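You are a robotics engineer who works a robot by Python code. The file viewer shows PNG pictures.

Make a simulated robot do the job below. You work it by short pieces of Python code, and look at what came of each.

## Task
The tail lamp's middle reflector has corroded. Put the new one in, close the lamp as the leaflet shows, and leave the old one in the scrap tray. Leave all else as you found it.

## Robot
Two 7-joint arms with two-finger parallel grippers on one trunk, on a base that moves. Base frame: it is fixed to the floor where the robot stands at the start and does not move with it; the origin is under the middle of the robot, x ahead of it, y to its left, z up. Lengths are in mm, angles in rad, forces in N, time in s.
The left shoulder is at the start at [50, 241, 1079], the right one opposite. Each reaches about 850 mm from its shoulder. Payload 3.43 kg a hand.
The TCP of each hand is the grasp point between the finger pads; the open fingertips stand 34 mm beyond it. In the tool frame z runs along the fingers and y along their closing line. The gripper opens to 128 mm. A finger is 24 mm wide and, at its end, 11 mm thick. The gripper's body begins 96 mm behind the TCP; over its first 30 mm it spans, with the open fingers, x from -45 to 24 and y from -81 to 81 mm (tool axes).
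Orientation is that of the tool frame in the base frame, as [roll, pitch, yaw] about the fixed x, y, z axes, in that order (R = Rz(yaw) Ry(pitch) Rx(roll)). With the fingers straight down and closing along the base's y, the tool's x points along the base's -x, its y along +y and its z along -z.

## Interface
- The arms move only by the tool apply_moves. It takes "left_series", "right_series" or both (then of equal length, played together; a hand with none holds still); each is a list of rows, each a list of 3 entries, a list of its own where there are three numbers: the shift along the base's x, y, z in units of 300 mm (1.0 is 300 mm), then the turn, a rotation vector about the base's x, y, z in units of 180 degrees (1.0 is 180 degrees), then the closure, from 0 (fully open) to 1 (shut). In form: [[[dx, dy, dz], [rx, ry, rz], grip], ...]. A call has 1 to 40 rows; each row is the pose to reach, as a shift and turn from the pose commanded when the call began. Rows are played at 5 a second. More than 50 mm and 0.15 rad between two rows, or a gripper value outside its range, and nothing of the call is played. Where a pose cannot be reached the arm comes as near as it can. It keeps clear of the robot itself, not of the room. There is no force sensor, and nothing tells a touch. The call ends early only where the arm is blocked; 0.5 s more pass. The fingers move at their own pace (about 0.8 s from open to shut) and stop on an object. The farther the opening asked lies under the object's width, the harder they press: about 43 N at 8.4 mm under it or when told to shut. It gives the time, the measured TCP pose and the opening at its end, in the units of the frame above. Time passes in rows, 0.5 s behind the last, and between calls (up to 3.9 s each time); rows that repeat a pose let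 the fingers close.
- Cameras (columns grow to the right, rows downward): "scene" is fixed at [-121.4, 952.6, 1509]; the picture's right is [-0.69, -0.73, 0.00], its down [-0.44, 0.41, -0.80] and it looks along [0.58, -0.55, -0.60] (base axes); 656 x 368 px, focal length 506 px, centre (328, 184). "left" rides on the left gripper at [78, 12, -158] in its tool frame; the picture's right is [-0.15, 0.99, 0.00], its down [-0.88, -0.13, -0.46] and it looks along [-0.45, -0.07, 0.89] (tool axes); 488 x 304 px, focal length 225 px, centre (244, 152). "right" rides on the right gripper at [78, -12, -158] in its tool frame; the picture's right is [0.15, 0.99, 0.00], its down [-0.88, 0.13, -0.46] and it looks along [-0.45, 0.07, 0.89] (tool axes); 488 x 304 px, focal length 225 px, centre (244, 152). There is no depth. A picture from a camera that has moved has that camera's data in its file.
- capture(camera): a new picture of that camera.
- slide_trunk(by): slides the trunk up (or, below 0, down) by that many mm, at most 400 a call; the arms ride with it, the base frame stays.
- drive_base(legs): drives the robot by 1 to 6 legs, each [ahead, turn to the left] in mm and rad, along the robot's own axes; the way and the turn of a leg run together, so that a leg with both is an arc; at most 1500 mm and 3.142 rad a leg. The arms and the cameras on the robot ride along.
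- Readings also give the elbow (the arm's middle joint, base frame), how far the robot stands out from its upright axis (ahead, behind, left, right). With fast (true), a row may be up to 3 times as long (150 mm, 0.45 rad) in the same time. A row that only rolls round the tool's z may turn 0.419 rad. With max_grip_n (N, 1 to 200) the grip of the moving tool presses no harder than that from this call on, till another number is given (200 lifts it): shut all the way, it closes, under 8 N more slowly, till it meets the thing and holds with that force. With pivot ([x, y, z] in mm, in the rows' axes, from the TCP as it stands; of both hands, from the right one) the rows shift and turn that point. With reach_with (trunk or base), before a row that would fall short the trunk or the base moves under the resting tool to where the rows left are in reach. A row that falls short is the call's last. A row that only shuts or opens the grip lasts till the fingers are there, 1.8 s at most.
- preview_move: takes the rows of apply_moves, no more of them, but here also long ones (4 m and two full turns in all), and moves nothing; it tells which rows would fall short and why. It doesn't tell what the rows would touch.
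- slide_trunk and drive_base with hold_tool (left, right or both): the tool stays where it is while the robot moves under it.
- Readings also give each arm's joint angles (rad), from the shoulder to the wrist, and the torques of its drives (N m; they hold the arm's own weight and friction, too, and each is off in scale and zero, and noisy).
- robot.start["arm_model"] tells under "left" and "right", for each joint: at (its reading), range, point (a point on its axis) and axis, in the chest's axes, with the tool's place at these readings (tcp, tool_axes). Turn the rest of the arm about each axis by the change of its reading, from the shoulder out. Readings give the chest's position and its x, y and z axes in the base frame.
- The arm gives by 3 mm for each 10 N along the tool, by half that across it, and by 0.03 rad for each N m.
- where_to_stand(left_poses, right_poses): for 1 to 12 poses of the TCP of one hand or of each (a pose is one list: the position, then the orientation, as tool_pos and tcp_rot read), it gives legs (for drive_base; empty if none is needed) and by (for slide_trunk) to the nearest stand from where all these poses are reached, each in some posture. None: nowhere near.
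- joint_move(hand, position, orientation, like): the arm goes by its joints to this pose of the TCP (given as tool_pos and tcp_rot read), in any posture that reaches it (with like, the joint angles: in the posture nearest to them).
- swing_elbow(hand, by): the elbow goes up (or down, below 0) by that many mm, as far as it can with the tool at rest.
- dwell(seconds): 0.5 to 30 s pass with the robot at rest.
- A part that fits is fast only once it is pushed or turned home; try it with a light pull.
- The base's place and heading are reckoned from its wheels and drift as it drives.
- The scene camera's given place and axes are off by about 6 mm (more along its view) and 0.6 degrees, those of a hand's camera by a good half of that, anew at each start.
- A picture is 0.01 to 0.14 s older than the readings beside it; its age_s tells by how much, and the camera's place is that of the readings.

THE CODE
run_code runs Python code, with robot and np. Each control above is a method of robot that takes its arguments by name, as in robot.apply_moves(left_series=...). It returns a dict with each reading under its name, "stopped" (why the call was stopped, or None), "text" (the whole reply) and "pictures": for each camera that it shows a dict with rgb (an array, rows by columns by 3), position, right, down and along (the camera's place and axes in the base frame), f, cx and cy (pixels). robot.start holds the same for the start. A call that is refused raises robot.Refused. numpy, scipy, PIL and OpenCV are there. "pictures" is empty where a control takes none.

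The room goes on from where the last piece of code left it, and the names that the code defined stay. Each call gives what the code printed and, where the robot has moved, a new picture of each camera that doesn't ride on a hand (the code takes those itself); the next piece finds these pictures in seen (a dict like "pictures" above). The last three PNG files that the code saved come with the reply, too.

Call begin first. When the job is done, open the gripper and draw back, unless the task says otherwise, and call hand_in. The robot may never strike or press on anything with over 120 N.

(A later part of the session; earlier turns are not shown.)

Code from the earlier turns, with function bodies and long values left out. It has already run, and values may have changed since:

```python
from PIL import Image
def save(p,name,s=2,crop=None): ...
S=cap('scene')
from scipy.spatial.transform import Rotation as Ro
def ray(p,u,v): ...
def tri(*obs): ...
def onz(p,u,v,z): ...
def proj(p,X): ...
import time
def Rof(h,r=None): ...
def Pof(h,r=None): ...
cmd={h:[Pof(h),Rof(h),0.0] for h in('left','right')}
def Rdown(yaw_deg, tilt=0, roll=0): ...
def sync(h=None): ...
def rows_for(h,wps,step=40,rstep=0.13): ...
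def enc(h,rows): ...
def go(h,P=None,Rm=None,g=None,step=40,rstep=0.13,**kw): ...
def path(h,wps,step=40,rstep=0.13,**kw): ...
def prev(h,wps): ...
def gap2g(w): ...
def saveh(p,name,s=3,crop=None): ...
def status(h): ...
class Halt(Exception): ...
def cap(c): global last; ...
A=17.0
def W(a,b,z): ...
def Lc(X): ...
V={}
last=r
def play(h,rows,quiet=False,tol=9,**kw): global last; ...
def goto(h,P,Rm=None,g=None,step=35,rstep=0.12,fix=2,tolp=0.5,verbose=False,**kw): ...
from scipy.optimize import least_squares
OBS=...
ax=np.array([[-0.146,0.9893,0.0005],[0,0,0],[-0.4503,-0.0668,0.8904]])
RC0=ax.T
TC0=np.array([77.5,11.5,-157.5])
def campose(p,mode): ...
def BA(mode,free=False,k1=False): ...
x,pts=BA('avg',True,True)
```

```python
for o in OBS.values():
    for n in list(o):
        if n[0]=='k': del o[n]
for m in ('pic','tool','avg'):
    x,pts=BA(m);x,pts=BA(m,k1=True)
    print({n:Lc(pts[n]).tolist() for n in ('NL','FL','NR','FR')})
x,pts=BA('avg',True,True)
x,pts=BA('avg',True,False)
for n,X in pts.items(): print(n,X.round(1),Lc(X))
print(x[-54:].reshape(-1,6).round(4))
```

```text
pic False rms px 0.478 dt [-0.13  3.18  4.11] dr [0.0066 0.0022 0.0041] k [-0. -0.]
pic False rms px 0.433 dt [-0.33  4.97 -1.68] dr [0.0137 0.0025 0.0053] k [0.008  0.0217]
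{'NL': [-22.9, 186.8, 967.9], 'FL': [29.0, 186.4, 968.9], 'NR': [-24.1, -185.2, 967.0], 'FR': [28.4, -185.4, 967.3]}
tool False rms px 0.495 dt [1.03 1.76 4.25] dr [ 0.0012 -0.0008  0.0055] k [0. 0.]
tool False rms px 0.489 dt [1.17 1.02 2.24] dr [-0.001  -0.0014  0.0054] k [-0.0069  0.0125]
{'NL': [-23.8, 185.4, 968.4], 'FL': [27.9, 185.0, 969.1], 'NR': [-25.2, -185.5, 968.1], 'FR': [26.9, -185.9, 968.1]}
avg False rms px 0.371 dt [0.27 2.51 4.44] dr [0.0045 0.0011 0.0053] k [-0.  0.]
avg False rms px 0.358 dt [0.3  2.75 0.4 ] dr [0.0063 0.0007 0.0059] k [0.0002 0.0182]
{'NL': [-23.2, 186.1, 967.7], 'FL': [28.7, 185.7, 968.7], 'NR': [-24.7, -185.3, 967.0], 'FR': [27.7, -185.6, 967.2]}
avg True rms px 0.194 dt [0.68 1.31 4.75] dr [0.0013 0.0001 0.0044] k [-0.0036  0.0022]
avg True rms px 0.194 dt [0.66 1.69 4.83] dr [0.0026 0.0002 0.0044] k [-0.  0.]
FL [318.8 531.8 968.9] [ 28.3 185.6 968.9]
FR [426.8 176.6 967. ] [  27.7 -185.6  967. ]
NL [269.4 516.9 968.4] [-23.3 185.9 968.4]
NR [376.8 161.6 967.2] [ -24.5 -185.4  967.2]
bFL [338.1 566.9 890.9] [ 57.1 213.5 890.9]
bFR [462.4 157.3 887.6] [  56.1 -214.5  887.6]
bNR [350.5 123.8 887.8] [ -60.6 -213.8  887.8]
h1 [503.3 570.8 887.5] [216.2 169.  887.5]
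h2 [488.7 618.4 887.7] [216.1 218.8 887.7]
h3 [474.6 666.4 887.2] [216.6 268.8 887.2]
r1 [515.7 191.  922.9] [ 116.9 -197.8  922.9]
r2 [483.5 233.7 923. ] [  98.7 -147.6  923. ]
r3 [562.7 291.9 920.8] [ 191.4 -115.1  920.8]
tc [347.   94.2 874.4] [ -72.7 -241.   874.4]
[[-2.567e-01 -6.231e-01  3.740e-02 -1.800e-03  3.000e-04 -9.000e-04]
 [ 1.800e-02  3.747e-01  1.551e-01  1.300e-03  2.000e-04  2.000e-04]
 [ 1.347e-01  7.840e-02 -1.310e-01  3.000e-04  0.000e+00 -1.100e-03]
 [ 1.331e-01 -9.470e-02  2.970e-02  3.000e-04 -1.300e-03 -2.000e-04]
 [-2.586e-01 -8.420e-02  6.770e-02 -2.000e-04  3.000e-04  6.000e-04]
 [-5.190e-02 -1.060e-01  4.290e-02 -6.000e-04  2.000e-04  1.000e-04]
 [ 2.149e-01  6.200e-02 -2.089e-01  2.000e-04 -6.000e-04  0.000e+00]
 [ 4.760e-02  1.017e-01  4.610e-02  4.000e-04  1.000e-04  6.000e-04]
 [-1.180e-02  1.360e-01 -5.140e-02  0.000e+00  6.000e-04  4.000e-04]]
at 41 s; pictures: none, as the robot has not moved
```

```python
XC=x[:6].copy()
def cal(p):
    c,Rc=campose(p,'avg');c=c+Rc@XC[:3];Rc=Rc@Ro.from_rotvec(XC[3:6]).as_matrix()
    q=dict(p);q.update(position=c,right=Rc[:,0],down=Rc[:,1],along=Rc[:,2]);return q
def toolcam():
    c=TC0+RC0@XC[:3];Rc=RC0@Ro.from_rotvec(XC[3:6]).as_matrix()
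    return dict(position=c,right=Rc[:,0],down=Rc[:,1],along=Rc[:,2],f=225.4,cx=244,cy=152)
TCAM=toolcam();print(TCAM['position'])
for (u,v),yy in (((511,389),-64),((530,454),-64),((948,325),64),((948,395),64)):
    o,d=ray(TCAM,u/3,v/3);print((o+d*(yy-o[1])/d[1]).round(1))
so={'NL':(895,583),'FL':(821,554),'FR':(1043,295),'NR':(1102,312),'h3':(521,620),'h2':(567,577),'h1':(610,537),'tc':(1160,385),'bFL':(763,650),'r1':(947,306),'r2':(943,337),'r3':(832,329)}
def fs(x):
    q=dict(S);Rc=np.array([S['right'],S['down'],S['along']]).T@Ro.from_rotvec(x[3:]).as_matrix()
    q.update(position=S['position']+x[:3],right=Rc[:,0],down=Rc[:,1],along=Rc[:,2]);return q
s=least_squares(lambda x:np.r_[np.concatenate([(proj(fs(x),pts[n])-np.array(uv)/2.5)/0.5 for n,uv in so.items()]),x[:3]/8,x[3:]/0.01],np.zeros(6),loss='soft_l1')
print(s.x.round(4),(s.fun[:-6]*0.5).round(1));XS=s.x
def cals(p):
    q=fs(XS);q['rgb']=p['rgb'];return q
save(V['i'],'a.png',8,(225,25,325,125))
save(S,'b.png',10,(300,195,400,300))
```

```text
[  73.737561     11.61494904 -153.96618466]
[ 11.1 -64.   34.4]
[-10.1 -64.   33. ]
[11.9 64.  32.2]
[-9.7 64.  32.7]
[ 1.23448e+01 -1.23539e+01 -2.30430e+00 -1.75000e-02  5.00000e-04
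 -4.90000e-03] [-0.3 -0.2  0.2 -0.2 -0.3 -0.1  0.  -0.3  0.1  0.3  0.4 -0.1  0.2 -0.2
  0.5  1.1 -0.2  0.3  0.3 -0.  -0.4  0.3 -1.2 -0.2]
at 41 s; pictures: a.png, b.png
```

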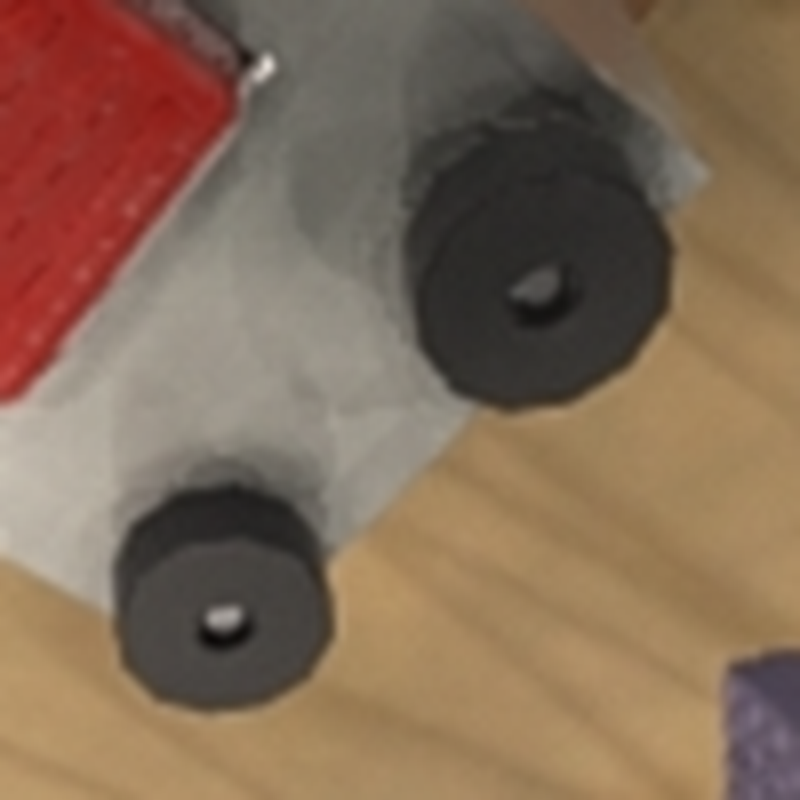

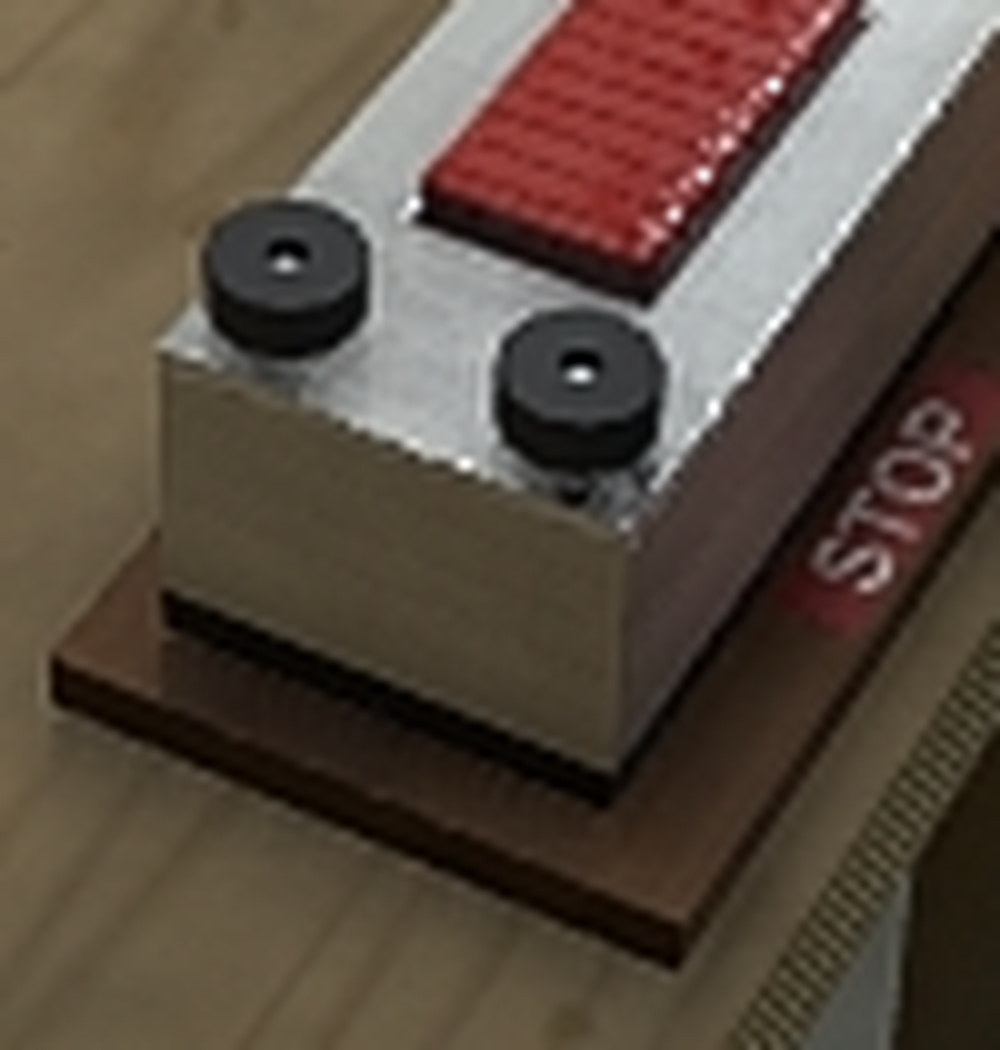

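```python
c4=np.mean([pts[n] for n in('NL','FL','NR','FR')],0);d=pts['NL']+pts['FL']-pts['NR']-pts['FR']
A=np.degrees(np.arctan2(-d[0],d[1]));O=np.array([c4[0],c4[1],0])
e1=np.array([np.cos(np.radians(A)),np.sin(np.radians(A)),0]);e2=np.array([-e1[1],e1[0],0]);print(A,O)
for n,X in pts.items(): print(n,Lc(X))
Vc={k_:cal(p) for k_,p in V.items()};Sc=cals(S)
def T(name,*obs):
    X,r=tri(*obs);print(name,Lc(X),r);return X
sx=lambda x,y:(Sc,300+x/10,195+y/10)
h3=lambda v,x,y:(Vc[v],x/3,y/3)
T('cover FL top',sx(158,348),h3('g',624,231),h3('a',811,361),h3('f',191,235))
T('cover NL top',sx(632,540),h3('a',790,123),h3('h',849,330),h3('i',942,141))
T('cover FR top',h3('e',854,188),h3('d',586,211),h3('f',1269,57),h3('b',331,397))
T('cover NR top',h3('b',217,209),h3('c',613,141))
# vertical edges in scene
def zat(p,u,v,X):
    o,d=ray(p,u,v);t=((X-o)[:2]@d[:2])/(d[:2]@d[:2]);return round((o+t*d)[2],1)
X=W(-39,198.5,0)
print('cover bottom',zat(*sx(620,780),X),'base bottom',zat(*sx(610,806),W(-37,196,0)))
X=W(39,198.5,0);print('cover bottom',zat(*sx(163,588),X),'base bottom',zat(*sx(165,628),W(37,196,0)))
X=pts['bFL'];print('board top',zat(*sx(50,655),X),'bottom',zat(*sx(53,700),X))
T('nut top NL hole',sx(579,367),(Vc['i'],225+541/8,25+293/8))
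T('nut top FL hole',sx(286,256),(Vc['i'],225+224/8,25+624/8))
for (x_,y_) in((497,375),(663,372)): print(Lc(onz(*sx(x_,y_),969.5)))
for (x_,y_) in((412,300),(672,280)): print(Lc(onz(Vc['i'],225+x_/8,25+y_/8,969.5)))
d=Sc['position']-pts['NL'];d[2]=0;d/=np.linalg.norm(d)
print('nut front top/bottom',zat(*sx(580,428),pts['NL']+13*d),zat(*sx(578,473),pts['NL']+13*d))
T('lens orange a',h3('b',604,207),h3('c',1085,136),h3('f',829,306))
T('lens orange b',h3('b',632,310),h3('c',1089,262),h3('f',822,197),h3('e',432,319))
T('lens orange c',h3('b',822,280),h3('c',1325,229),h3('f',601,231),h3('g',1118,226))
```

```text
16.86284551660803 [347.91650812 346.72965624   0.        ]
FL [ 25.8 185.5 968.9]
FR [  26.1 -185.6  967. ]
NL [-25.8 185.7 968.4]
NR [ -26.1 -185.6  967.2]
bFL [ 54.5 213.5 890.9]
bFR [  54.6 -214.5  887.6]
bNR [ -62.2 -214.1  887.8]
h1 [213.7 169.4 887.5]
h2 [213.5 219.2 887.7]
h3 [213.9 269.2 887.2]
r1 [ 115.4 -197.7  922.9]
r2 [  97.  -147.5  923. ]
r3 [ 189.7 -114.8  920.8]
tc [ -74.1 -241.4  874.4]
cover FL top [ 41.8 199.3 954.4] [0.5, 0.2, 1.2, 0.7]
cover NL top [-41.8 199.8 954.4] [1.2, 1.5, 1.1, 0.6]
cover FR top [  42.8 -199.1  946.7] [2.3, 0.1, 4.2, 6.3]
cover NR top [ -42.9 -200.3  952.1] [0.1, 0.1]
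cover bottom 898.0 base bottom 888.2
cover bottom 901.0 base bottom 890.3
board top 890.5 bottom 879.7
nut top NL hole [-25.7 185.1 970.7] [0.0, 0.0]
nut top FL hole [ 25.9 185.3 970.3] [0.1, 0.1]
[-15.1 191.9 969.5]
[-36.9 178.5 969.5]
[-17.2 175.4 969.5]
[-34.2 196.  969.5]
nut front top/bottom 970.8 961.3
lens orange a [-21.3 -41.5 956.2] [1.1, 0.5, 1.5]
lens orange b [ 20.7 -40.4 959.1] [0.9, 1.8, 0.9, 2.0]
lens orange c [ 20.5  42.  960.5] [0.6, 0.5, 0.3, 0.4]
at 41 s; pictures: none, as the robot has not moved
```

```python
from PIL import ImageDraw
def circ(c,r,n=36): return [np.array(c)+r*(np.cos(t)*e1+np.sin(t)*e2) for t in np.linspace(0,2*np.pi,n+1)]
def rect(a,b,da,db,z,ang=0):
    c,s=np.cos(np.radians(ang)),np.sin(np.radians(ang))
    return [W(a+c*i*da/2-s*j*db/2,b+s*i*da/2+c*j*db/2,z) for i,j in((-1,-1),(1,-1),(1,1),(-1,1),(-1,-1))]
def show(p,name,s=3,crop=None,lines=(),gamma=1.0):
    a=p['rgb']
    if gamma!=1: a=(255*(a/255.)**gamma).astype(np.uint8)
    im=Image.fromarray(a)
    crop=crop or (0,0,im.width,im.height);im=im.crop(crop);im=im.resize((int(im.width*s),int(im.height*s)),Image.BICUBIC)
    dr=ImageDraw.Draw(im)
    for l in lines:
        q=[tuple((proj(p,X)-crop[:2])*s) for X in l];dr.line(q,fill=(0,255,0),width=1)
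    im.save(name)
def hc(): return cal(cap('left'))
def sc(): return cals(cap('scene'))
NUT={'NL':(-26,185.6),'FL':(26,185.6),'NR':(-26,-185.6),'FR':(26,-185.6)}
ZN=970.5
goto('left',W(*NUT['NL'],1035),Rdown(A),gap2g(42),fix=0)
last=robot.swing_elbow(hand='left',by=100);status('left')
goto('left',W(*NUT['NL'],1012),Rdown(A),gap2g(42))
p=hc();show(p,'a.png',6,(150,40,340,200),[circ(W(*NUT[n],ZN),13) for n in NUT])
print(last['text'])
```

```text
left pos [ 267.4  516.5 1034. ] err [-1.8 -0.3 -1. ] rerr [-0.003  0.     0.004] gap 42.2 q [1.878, 1.85, -1.527, 2.007, -1.499, 1.915, -2.676] elb [-13.2, 548.8, 1170.2] t 42.9
left pos [ 267.5  516.8 1033.8] err [-1.7 -0.  -1.2] rerr [-0.002 -0.002  0.006] gap 42.2 q [0.92, 1.995, -0.853, 2.007, -1.293, 1.56, -2.737] elb [-33.0, 528.1, 1265.4] t 44.8
left pos [ 269.8  517.7 1012.8] err [0.6 0.9 0.8] rerr [ 0.001 -0.007 -0.003] gap 42.2 q [0.911, 1.993, -0.916, 2.026, -1.328, 1.487, -2.74] elb [-31.1, 530.8, 1269.4] t 46.6
clock: 46.6
left_tool_pos: [269.8, 517.7, 1012.8]
left_tcp_rot: [-3.141, 0.007, -2.85]
left_finger_gap: 42.2
left_joint angles: [0.911, 1.993, -0.916, 2.026, -1.328, 1.487, -2.74]
left_joint torques: [1.81, 10.31, 3.24, -1.38, 0.04, -0.1, -0.06]
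left_elbow: [-31.1, 530.8, 1269.4]
right_tool_pos: [331.0, -256.1, 1148.7]
right_tcp_rot: [3.141, 0.002, -3.142]
right_finger_gap: 127.8
right_joint angles: [2.192, 1.056, -1.587, 2.08, -1.031, 1.866, -2.037]
right_joint torques: [5.82, -2.89, 7.05, -4.4, 0.22, 0.16, -0.06]
right_elbow: [188.3, -501.3, 1285.6]
left joints allow a turn about the tool's z of: [0.175, -6.109]
trunk travel left (down, up): [-360.0, 41.0]
robot x, y, heading: [-1.1, 2.8, -0.0]
stands out: [377.0, 280.0, 589.0, 562.0]
chest position: [-0.1, 0.2, 1187.3]
chest axes: [[1.0, 0.0, 0.0003], [0.0, 1.0, 0.0001], [-0.0003, -0.0001, 1.0]]
at 47 s; pictures: scene, a.png
```

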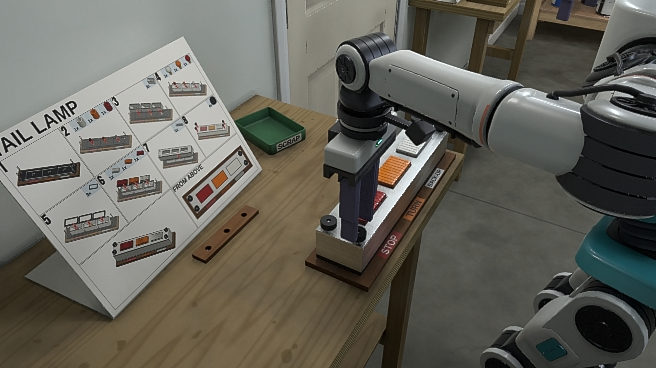

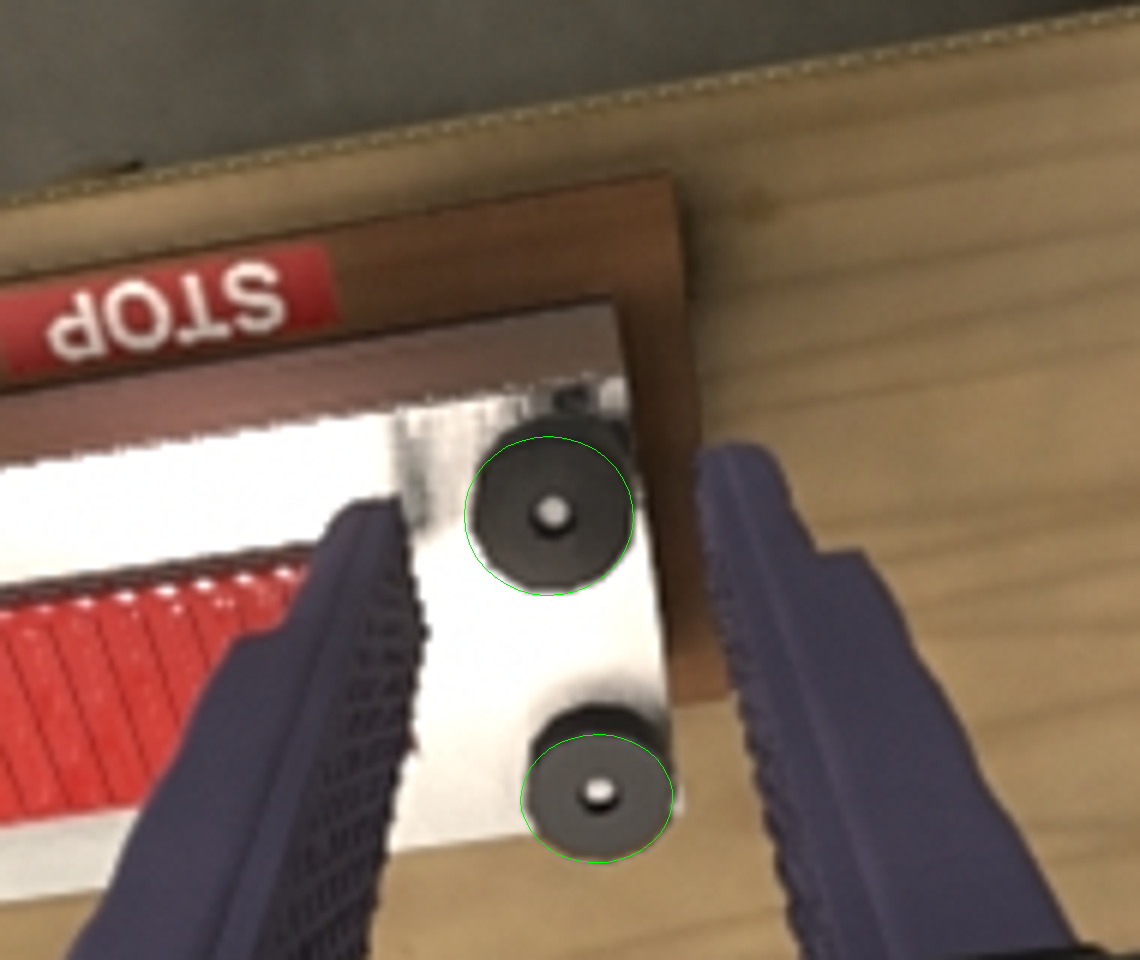

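```python
def grip(h,w,n=None,rows=4):
    kw={} if n is None else dict(max_grip_n=n)
    play(h,[(cmd[h][0],cmd[h][1],gap2g(w))]*rows,**kw)
grip('left',36)
goto('left',W(*NUT['NL'],993.5),Rdown(A),None,step=8)
p0=hc();S0=sc()
grip('left',0,25,6)
p1=hc();print(last['left_joint torques'])
go('left',cmd['left'][0]+[0,0,3],step=1)
print(last['left_joint torques'])
p2=hc();S2=sc()
def strip(ps,name,s,crop,gamma=1.0,lines=()):
    ims=[]
    for p in ps:
        show(p,'_t.tmp.png',s,crop,lines,gamma);ims.append(np.array(Image.open('_t.tmp.png')))
    import os;os.remove('_t.tmp.png')
    Image.fromarray(np.hstack(ims)).save(name)
strip([p0,p1,p2],'a.png',5,(195,80,295,200))
strip([S0,S2],'b.png',7,(300,195,400,300))
```

```text
left pos [ 269.9  517.6 1012.8] err [0.7 0.8 0.8] rerr [ 0.001 -0.007 -0.003] gap 36.0 q [0.911, 1.995, -0.916, 2.026, -1.328, 1.487, -2.742] elb [-31.1, 530.8, 1269.4] t 47.9
left pos [269.6 516.9 993.9] err [0.4 0.1 0.4] rerr [-0.003 -0.003 -0.004] gap 36.0 q [0.895, 1.984, -0.963, 2.035, -1.349, 1.435, -2.735] elb [-28.7, 534.0, 1267.5] t 49.9
left pos [269.3 517.  992.9] err [ 0.1  0.2 -0.6] rerr [ 0.001 -0.003 -0.002] gap 26.1 q [0.894, 1.988, -0.962, 2.039, -1.356, 1.433, -2.73] elb [-31.3, 531.1, 1265.3] t 51.9
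[1.66, 8.89, 3.3, -0.24, 0.75, -0.13, -0.02]
left pos [269.3 517.  992.9] err [ 0.1  0.2 -3.6] rerr [ 0.001 -0.003 -0.002] gap 26.1 q [0.894, 1.988, -0.962, 2.04, -1.354, 1.433, -2.73] elb [-31.3, 531.1, 1265.3] t 52.6
[2.54, 10.87, 4.6, -0.08, 0.76, -0.04, 0.02]
at 53 s; pictures: scene, a.png, b.png
```

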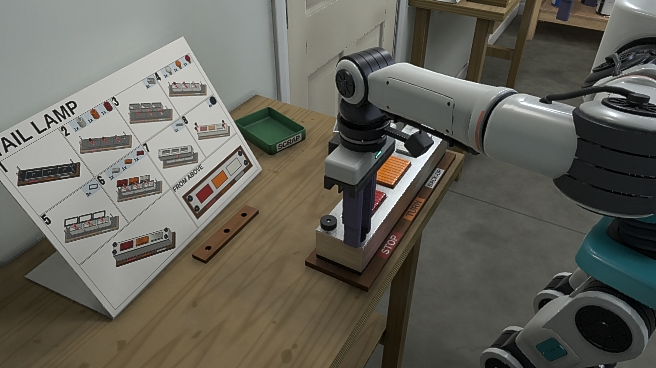

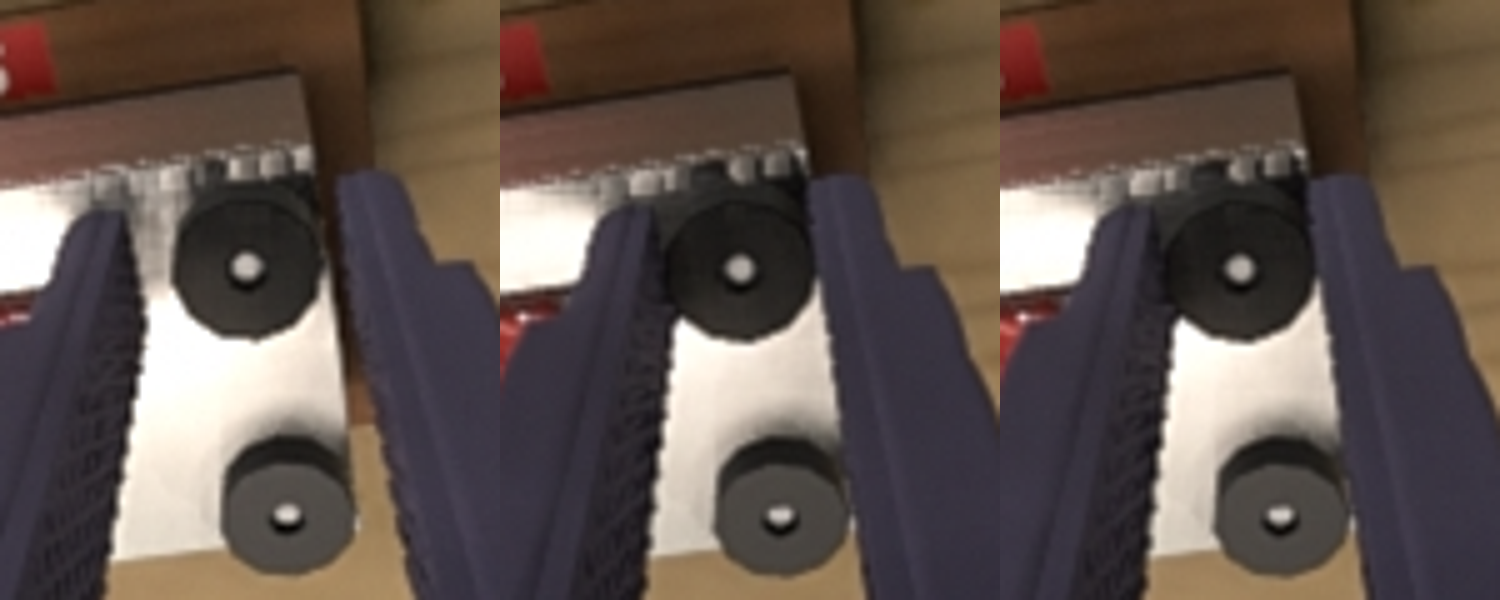

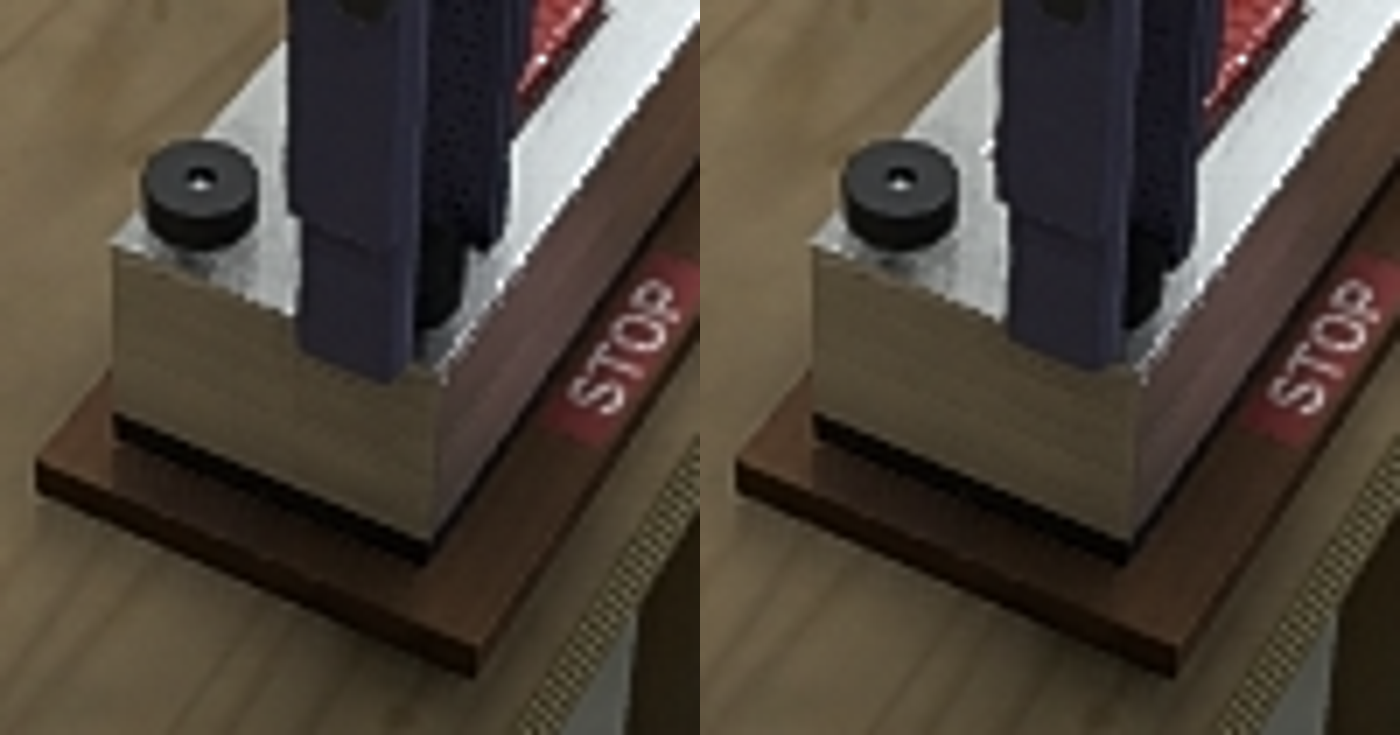

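```python
def Rz(d): return Ro.from_euler('z',d,degrees=True).as_matrix()
def yawof(h='left'):
    Rm=Rof(h);return np.degrees(np.arctan2(-Rm[1,0],-Rm[0,0]))
def brief(h='left'):
    print('L',Lc(Pof(h)),'err',(Pof(h)-cmd[h][0]).round(1),'yaw',round(yawof(h),1),'rerr',Ro.from_matrix(Rof(h)@cmd[h][1].T).as_rotvec().round(3),'gap',last[h+'_finger_gap'],'q7',last[h+'_joint angles'][6],'tq',last[h+'_joint torques'])
go('left',cmd['left'][0]+[0,0,-1.5],step=1)
ps=[]
for dd in (10,20,30,60,60):
    go('left',None,Rz(dd)@cmd['left'][1],rstep=0.12,quiet=True);brief();ps.append(hc())
strip(ps[2:],'a.png',5,(195,80,295,200),0.7)
```

```text
left pos [269.3 517.  992.9] err [ 0.1  0.2 -2.1] rerr [ 0.001 -0.003 -0.002] gap 26.1 q [0.894, 1.988, -0.962, 2.04, -1.354, 1.433, -2.73] elb [-31.3, 531.1, 1265.3] t 53.1
L [-25.8 185.8 992.9] err [ 0.1  0.3 -2.1] yaw 26.8 rerr [ 0.006  0.001 -0.001] gap 26.1 q7 -2.555 tq [1.81, 9.34, 4.14, -0.21, 1.08, -0.45, 0.18]
L [-26. 186. 993.] err [-0.1  0.4 -2. ] yaw 46.8 rerr [ 0.01   0.001 -0.001] gap 26.1 q7 -2.206 tq [1.39, 9.92, 3.81, 0.42, 1.07, -0.06, 0.1]
L [-25.8 186.4 993.1] err [ 0.   0.8 -1.9] yaw 76.6 rerr [ 0.007  0.003 -0.004] gap 26.1 q7 -1.693 tq [1.63, 9.3, 4.06, -0.06, 1.4, -0.04, 0.08]
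L [-26.8 186.8 992.9] err [-1.1  0.9 -2.1] yaw 137.1 rerr [0.002 0.002 0.005] gap 26.1 q7 -0.656 tq [1.87, 10.75, 4.07, -0.34, 0.57, -0.09, -0.04]
L [-26.2 184.4 993.3] err [ 0.2 -1.2 -1.7] yaw -163.3 rerr [-0.001  0.006 -0.002] gap 26.1 q7 0.368 tq [2.09, 10.16, 4.13, -1.42, 0.56, -0.66, 0.06]
at 61 s; pictures: scene, a.png
```

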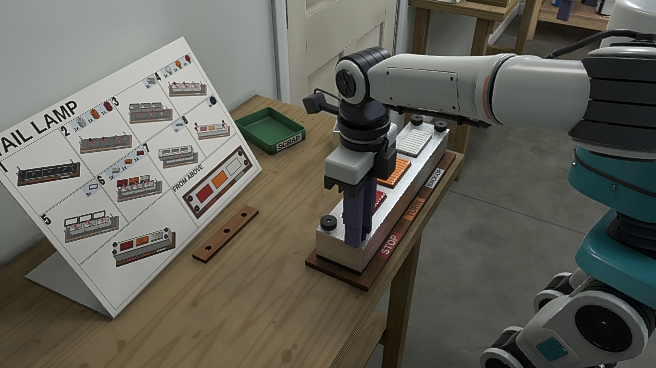

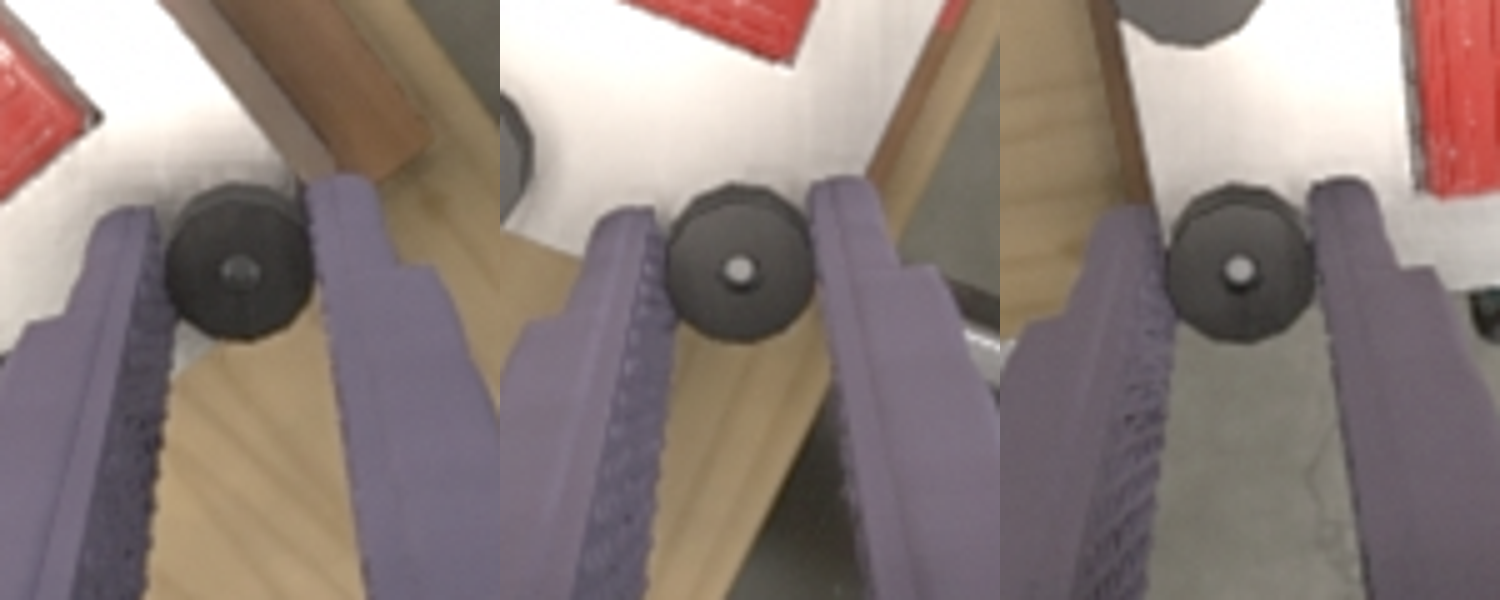

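```python
ps=[]
for dd in (60,60,15):
    go('left',None,Rz(dd)@cmd['left'][1],rstep=0.14,quiet=True);brief();ps.append(hc())
go('left',cmd['left'][0]+[0,0,2.5],step=1,quiet=True);brief();ps.append(hc())
strip([p1]+ps[1:],'a.png',6,(215,105,275,165),0.7)
strip([S2,sc()],'b.png',7,(300,195,400,300))
```

```text
L [-25.9 183.9 993.5] err [ 0.6 -1.6 -1.5] yaw -103.1 rerr [0.002 0.002 0.001] gap 26.1 q7 1.388 tq [2.37, 12.21, 4.07, -2.17, 0.57, -0.52, 0.04]
L [-26.5 184.7 993.9] err [-0.2 -1.  -1.1] yaw -43.1 rerr [0.002 0.001 0.   ] gap 26.1 q7 2.37 tq [2.23, 12.85, 3.08, -2.21, 0.47, -0.39, 0.05]
L [-26.3 184.7 994. ] err [ 0.  -0.9 -1. ] yaw -28.1 rerr [0.    0.004 0.   ] gap 26.1 q7 2.608 tq [2.13, 13.2, 3.11, -2.28, 0.65, -0.4, 0.02]
L [-26.3 184.7 994. ] err [ 0.  -0.9 -3.5] yaw -28.1 rerr [0.    0.004 0.   ] gap 26.1 q7 2.609 tq [3.35, 14.88, 3.37, -1.55, 0.74, -0.13, 0.07]
at 66 s; pictures: scene, a.png, b.png
```

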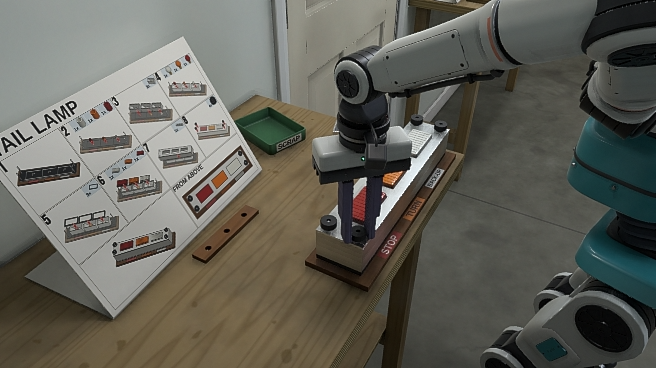

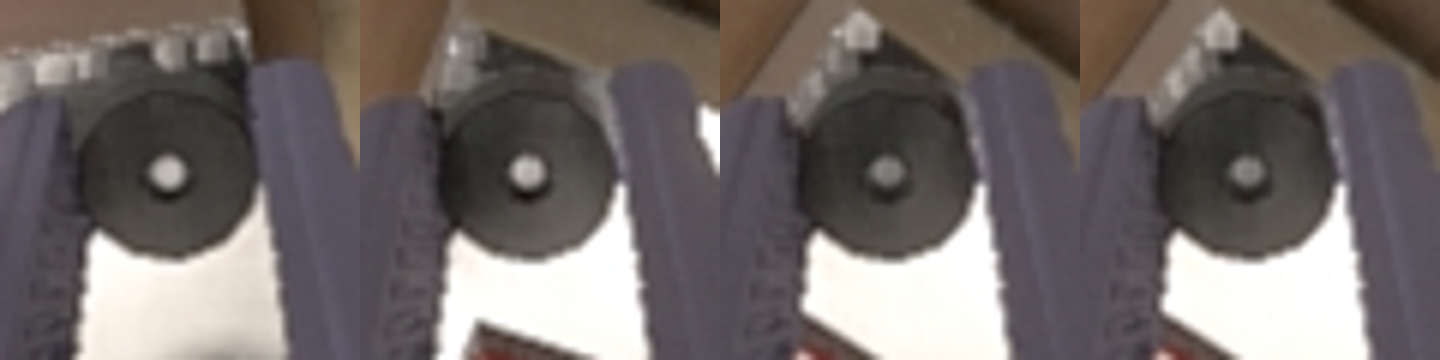

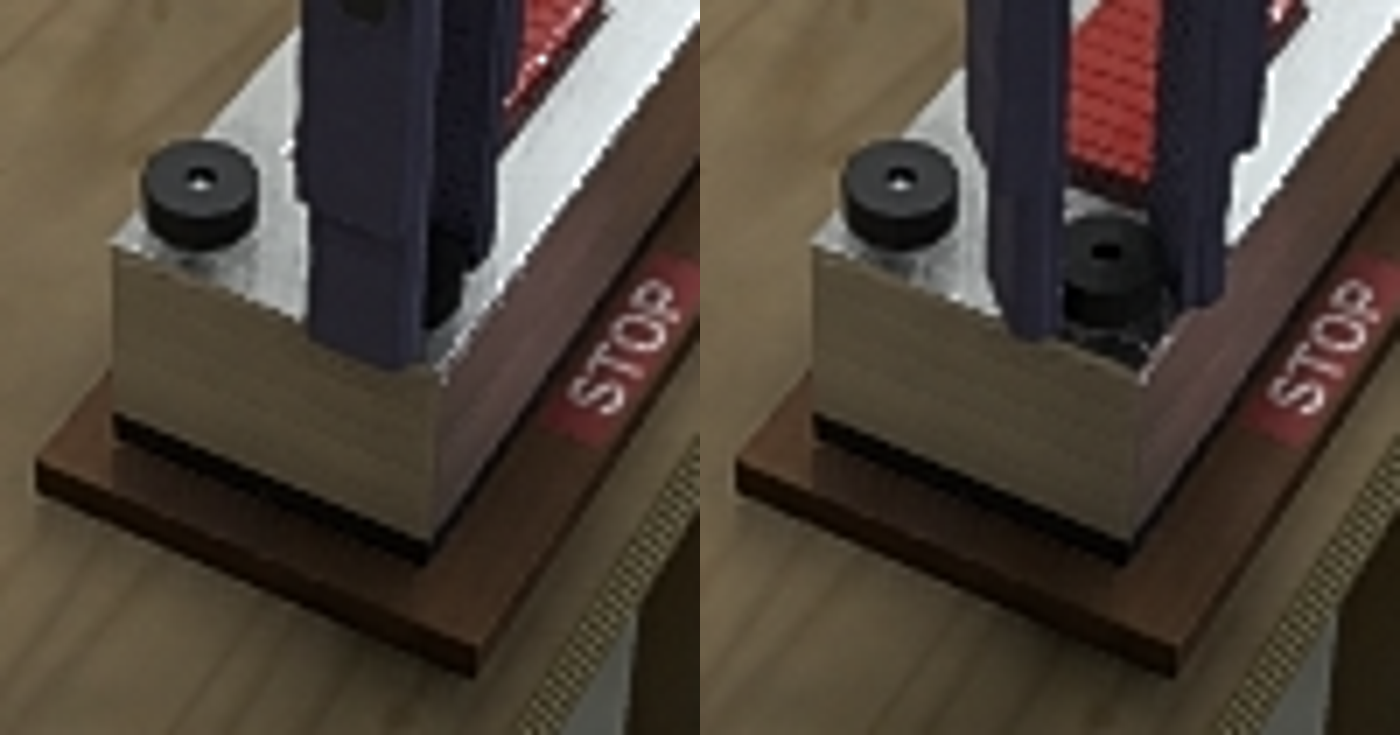

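```python
H='left'
def turn(deg,dz=0,rstep=0.14,chunk=110):
    n=int(np.ceil(abs(deg)/chunk))
    for i in range(n):
        go(H,cmd[H][0]+[0,0,dz/n],Rz(deg/n)@cmd[H][1],rstep=rstep,quiet=True)
def gripq(w,n=None,rows=4): 
    kw={} if n is None else dict(max_grip_n=n)
    play(H,[(cmd[H][0],cmd[H][1],gap2g(w))]*rows,quiet=True,**kw)
def relax():
    P=cmd[H][0].copy();P[2]=Pof(H)[2];go(H,P,quiet=True)
turned={'NL':315}
def stroke_out(n,y0,deg=300):
    # fingers open around the nut at yaw y0
    z=Pof(H)[2]
    goto(H,W(*NUT[n],z),Rdown(y0),None,step=8,verbose=False,fix=1,tolp=0.8)
    gripq(0,25,6);z0=Pof(H)[2]
    go(H,cmd[H][0]+[0,0,1.0],quiet=True)
    turn(deg,1.25*deg/360);turned[n]=turned.get(n,0)+deg
    z1=Pof(H)[2];brief()
    P=cmd[H][0].copy();P[2]=z1+3.5;go(H,P,step=1.2,quiet=True);z2=Pof(H)[2]
    print(n,'turned',turned[n],'z',z0,z1,z2)
    return z2-z1>1.5
def back(deg):
    relax();gripq(35,None,4);turn(-deg,0,rstep=0.3)
t0=time.time()
back(315);brief()
free=stroke_out('NL',A)
print(free,time.time()-t0)
strip([p1,hc()],'a.png',6,(215,105,275,165),0.7)
strip([S2,sc()],'b.png',7,(300,195,400,300))
```

```text
L [-27.6 184.6 993.4] err [-1.2 -1.4 -0.6] yaw 16.6 rerr [ 0.002 -0.001 -0.004] gap 35.3 q7 -2.731 tq [1.79, 10.66, 3.41, -1.83, 0.11, 0.06, -0.08]
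left pos [269.5 516.9 993.4] err [0.3 0.1 0. ] rerr [-0.    -0.001 -0.002] gap 35.3 q [0.878, 1.991, -0.958, 2.04, -1.353, 1.421, -2.731] elb [-28.3, 530.1, 1269.1] t 74.0
L [-26.6 185.3 994.2] err [-0.5 -0.5 -1.2] yaw -42.8 rerr [0.001 0.005 0.006] gap 26.1 q7 2.381 tq [3.49, 14.02, 4.07, -3.26, 0.55, -0.92, 0.04]
NL turned 615 z 993.4 994.2 994.2
False 19.39738965034485
at 86 s; pictures: scene, a.png, b.png
```

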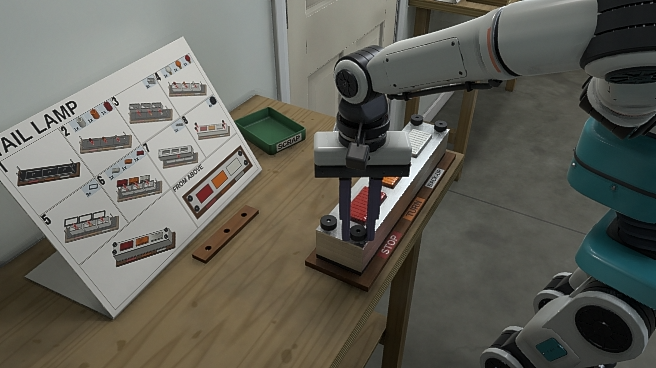

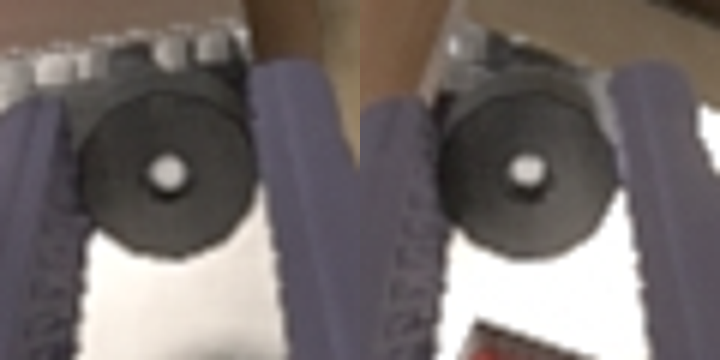

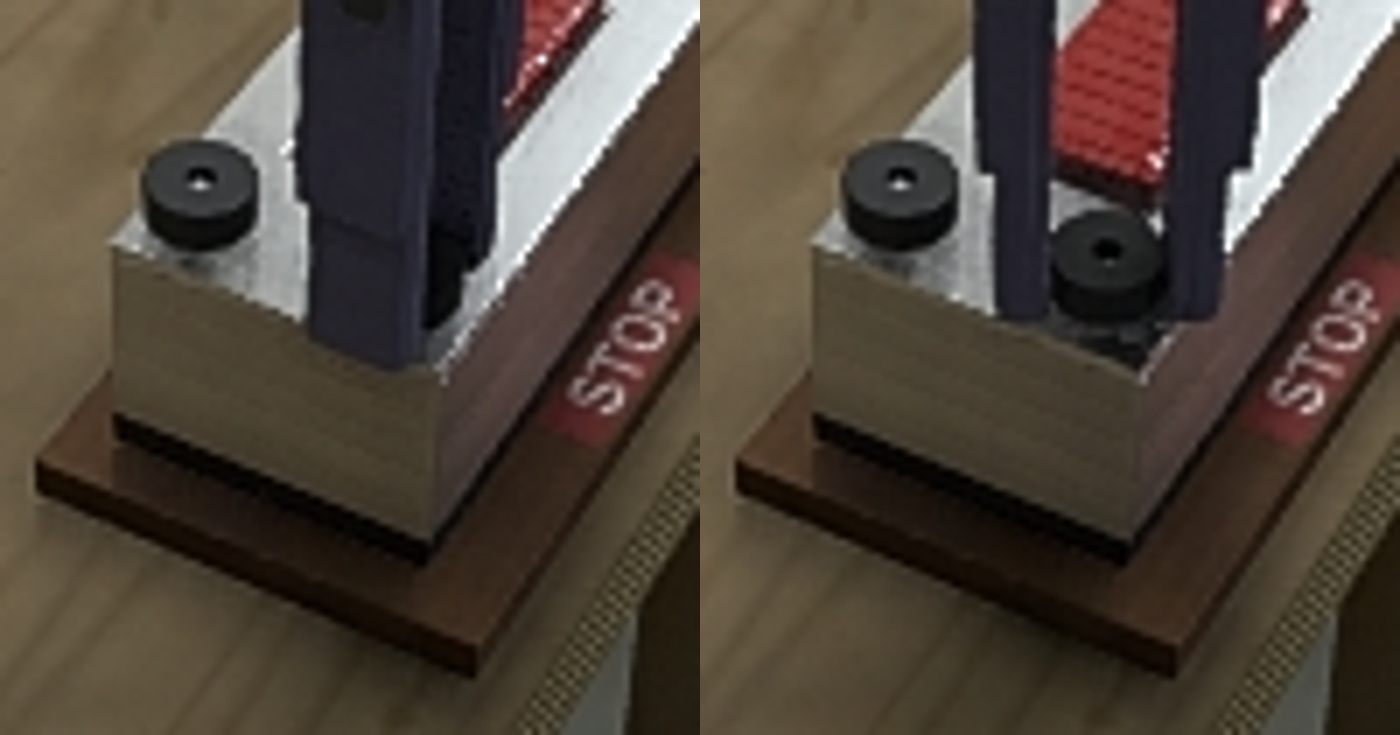

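```python
def stroke_out(n,y0,deg=300):
    z=993.3+turned.get(n,0)/360
    goto(H,W(*NUT[n],z),Rdown(y0),None,step=8,verbose=False,fix=1,tolp=0.8)
    gripq(0,25,6);z0=Pof(H)[2]
    go(H,cmd[H][0]+[0,0,1.0],quiet=True)
    turn(deg,1.0*deg/360);turned[n]=turned.get(n,0)+deg
    z1=Pof(H)[2];brief()
    P=cmd[H][0].copy();P[2]=z1+3.5;go(H,P,step=1.2,quiet=True);z2=Pof(H)[2]
    print(n,'turned',turned[n],'z',z0,z1,z2)
    return z2-z1>1.5
ps=[];ss=[]
for i in range(3):
    back(300);free=stroke_out('NL',A);ps.append(hc());ss.append(sc())
    if free: break
strip([p1]+ps,'a.png',6,(215,105,275,165),0.7)
strip(ss,'b.png',7,(315,205,385,265))
```

```text
left pos [269.7 516.6 994.8] err [ 0.5 -0.2 -0.2] rerr [-0.003 -0.002 -0.002] gap 34.8 q [0.874, 1.993, -0.944, 2.033, -1.34, 1.431, -2.74] elb [-27.8, 530.0, 1271.1] t 93.4
L [-25.3 186.  995.9] err [ 0.5  0.6 -0.9] yaw -43.1 rerr [0.    0.001 0.   ] gap 24.3 q7 2.367 tq [1.73, 15.16, 2.84, -2.78, 0.02, -0.24, 0.03]
NL turned 915 z 994.8 995.9 995.9
left pos [268.  515.3 995.8] err [-1.2 -1.5 -0. ] rerr [ 0.002 -0.001  0.004] gap 35.1 q [0.873, 1.997, -0.941, 2.042, -1.344, 1.428, -2.723] elb [-28.4, 530.6, 1270.2] t 113.4
L [-26.7 186.4 997.8] err [-0.9  0.6  0.1] yaw -42.8 rerr [0.005 0.005 0.006] gap 25.5 q7 2.374 tq [2.77, 14.93, 3.99, -3.26, 0.46, -0.6, 0.05]
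NL turned 1215 z 995.1 997.8 997.9
left pos [268.5 516.9 998. ] err [-0.7  0.1  1.3] rerr [ 0.004 -0.002 -0.001] gap 34.5 q [0.895, 1.991, -0.96, 2.039, -1.351, 1.436, -2.733] elb [-32.5, 532.3, 1268.4] t 133.1
L [-27.2 186.4 996.9] err [-1.4  0.4 -1.6] yaw -42.8 rerr [-0.001 -0.002  0.005] gap 25.7 q7 2.367 tq [2.28, 15.01, 2.27, -3.3, -0.04, 0.0, -0.02]
NL turned 1515 z 995.5 996.9 999.1
at 145 s; pictures: scene, a.png, b.png
```

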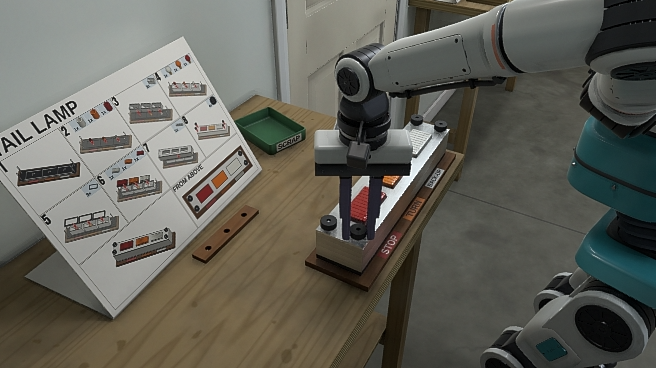

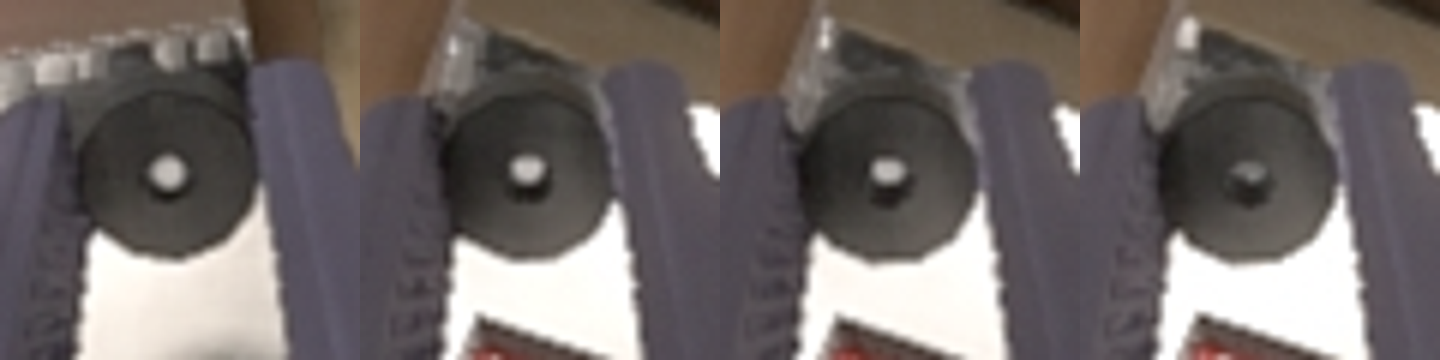

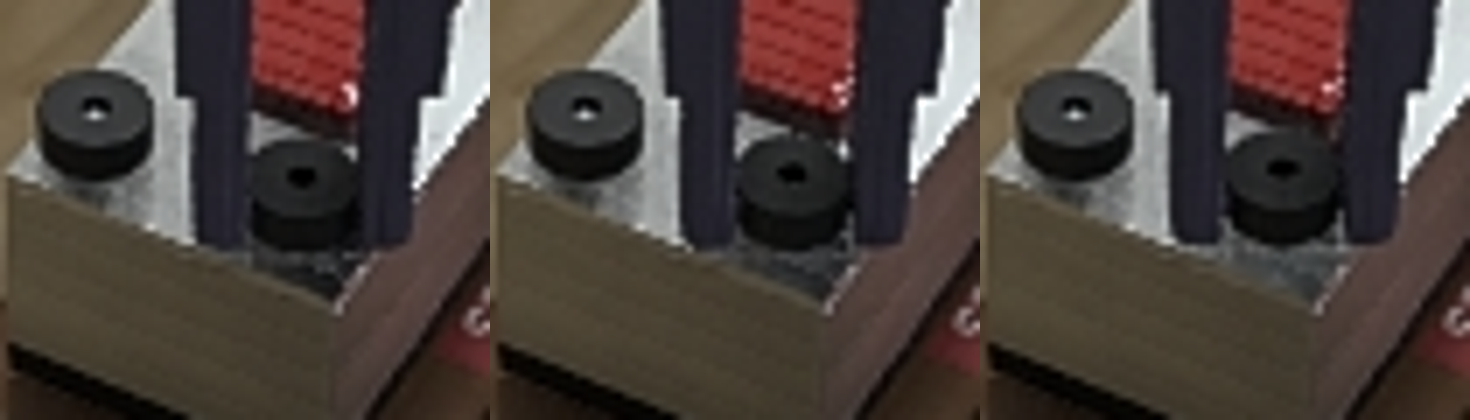

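```python
def lift_checked(total,stp=2.5,lim=4.0,verbose=True):
    done=0
    while done<total-1e-6:
        d=min(stp,total-done);go(H,cmd[H][0]+[0,0,d],step=1.5,quiet=True);done+=d
        if verbose: brief()
        if cmd[H][0][2]-Pof(H)[2]>lim: print('held');return False
    return True
ok=lift_checked(20)
pn=hc()
strip([p1,pn],'a.png',6,(195,85,295,185),0.7)
strip([sc()],'b.png',10,(315,195,385,265))
```

```text
L [ -25.9  185.2 1002. ] err [ 0.2 -0.3 -0.9] yaw -42.8 rerr [-0.003 -0.     0.005] gap 25.7 q7 2.361 tq [2.37, 14.9, 2.79, -2.85, -0.03, -0.2, -0.06]
L [ -26.   186.  1004.2] err [-0.1  0.4 -1.2] yaw -42.9 rerr [-0.001 -0.002  0.004] gap 25.7 q7 2.358 tq [2.35, 14.79, 2.41, -3.47, 0.02, -0.06, -0.05]
L [ -27.5  185.9 1008.2] err [-1.5 -0.1  0.3] yaw -42.8 rerr [-0.004 -0.002  0.006] gap 25.7 q7 2.351 tq [1.68, 13.37, 2.93, -3.4, 0.03, 0.04, 0.04]
L [ -27.6  184.8 1010.3] err [-1.3 -1.2 -0.1] yaw -42.8 rerr [-0.004 -0.002  0.006] gap 25.7 q7 2.353 tq [2.24, 14.63, 2.42, -2.89, -0.12, -0.08, 0.05]
L [ -25.2  186.6 1012.1] err [ 0.5  1.2 -0.8] yaw -42.8 rerr [-0.005 -0.003  0.006] gap 25.7 q7 2.347 tq [1.71, 13.53, 2.76, -3.18, 0.01, 0.01, -0.05]
L [ -26.   185.5 1015. ] err [ 0.  -0.1 -0.4] yaw -42.8 rerr [-0.005 -0.003  0.006] gap 25.7 q7 2.344 tq [1.62, 14.4, 2.75, -3.29, 0.02, 0.06, 0.04]
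L [ -27.1  186.4 1017.8] err [-1.3  0.5 -0.1] yaw -42.8 rerr [-0.004 -0.002  0.006] gap 25.7 q7 2.342 tq [2.21, 14.45, 2.64, -3.36, 0.09, 0.03, -0.07]
L [ -25.8  185.1 1019.2] err [ 0.3 -0.4 -1.2] yaw -42.8 rerr [-0.005 -0.003  0.006] gap 25.7 q7 2.34 tq [2.24, 14.26, 2.62, -3.63, 0.07, 0.01, -0.09]
at 150 s; pictures: scene, a.png, b.png
```

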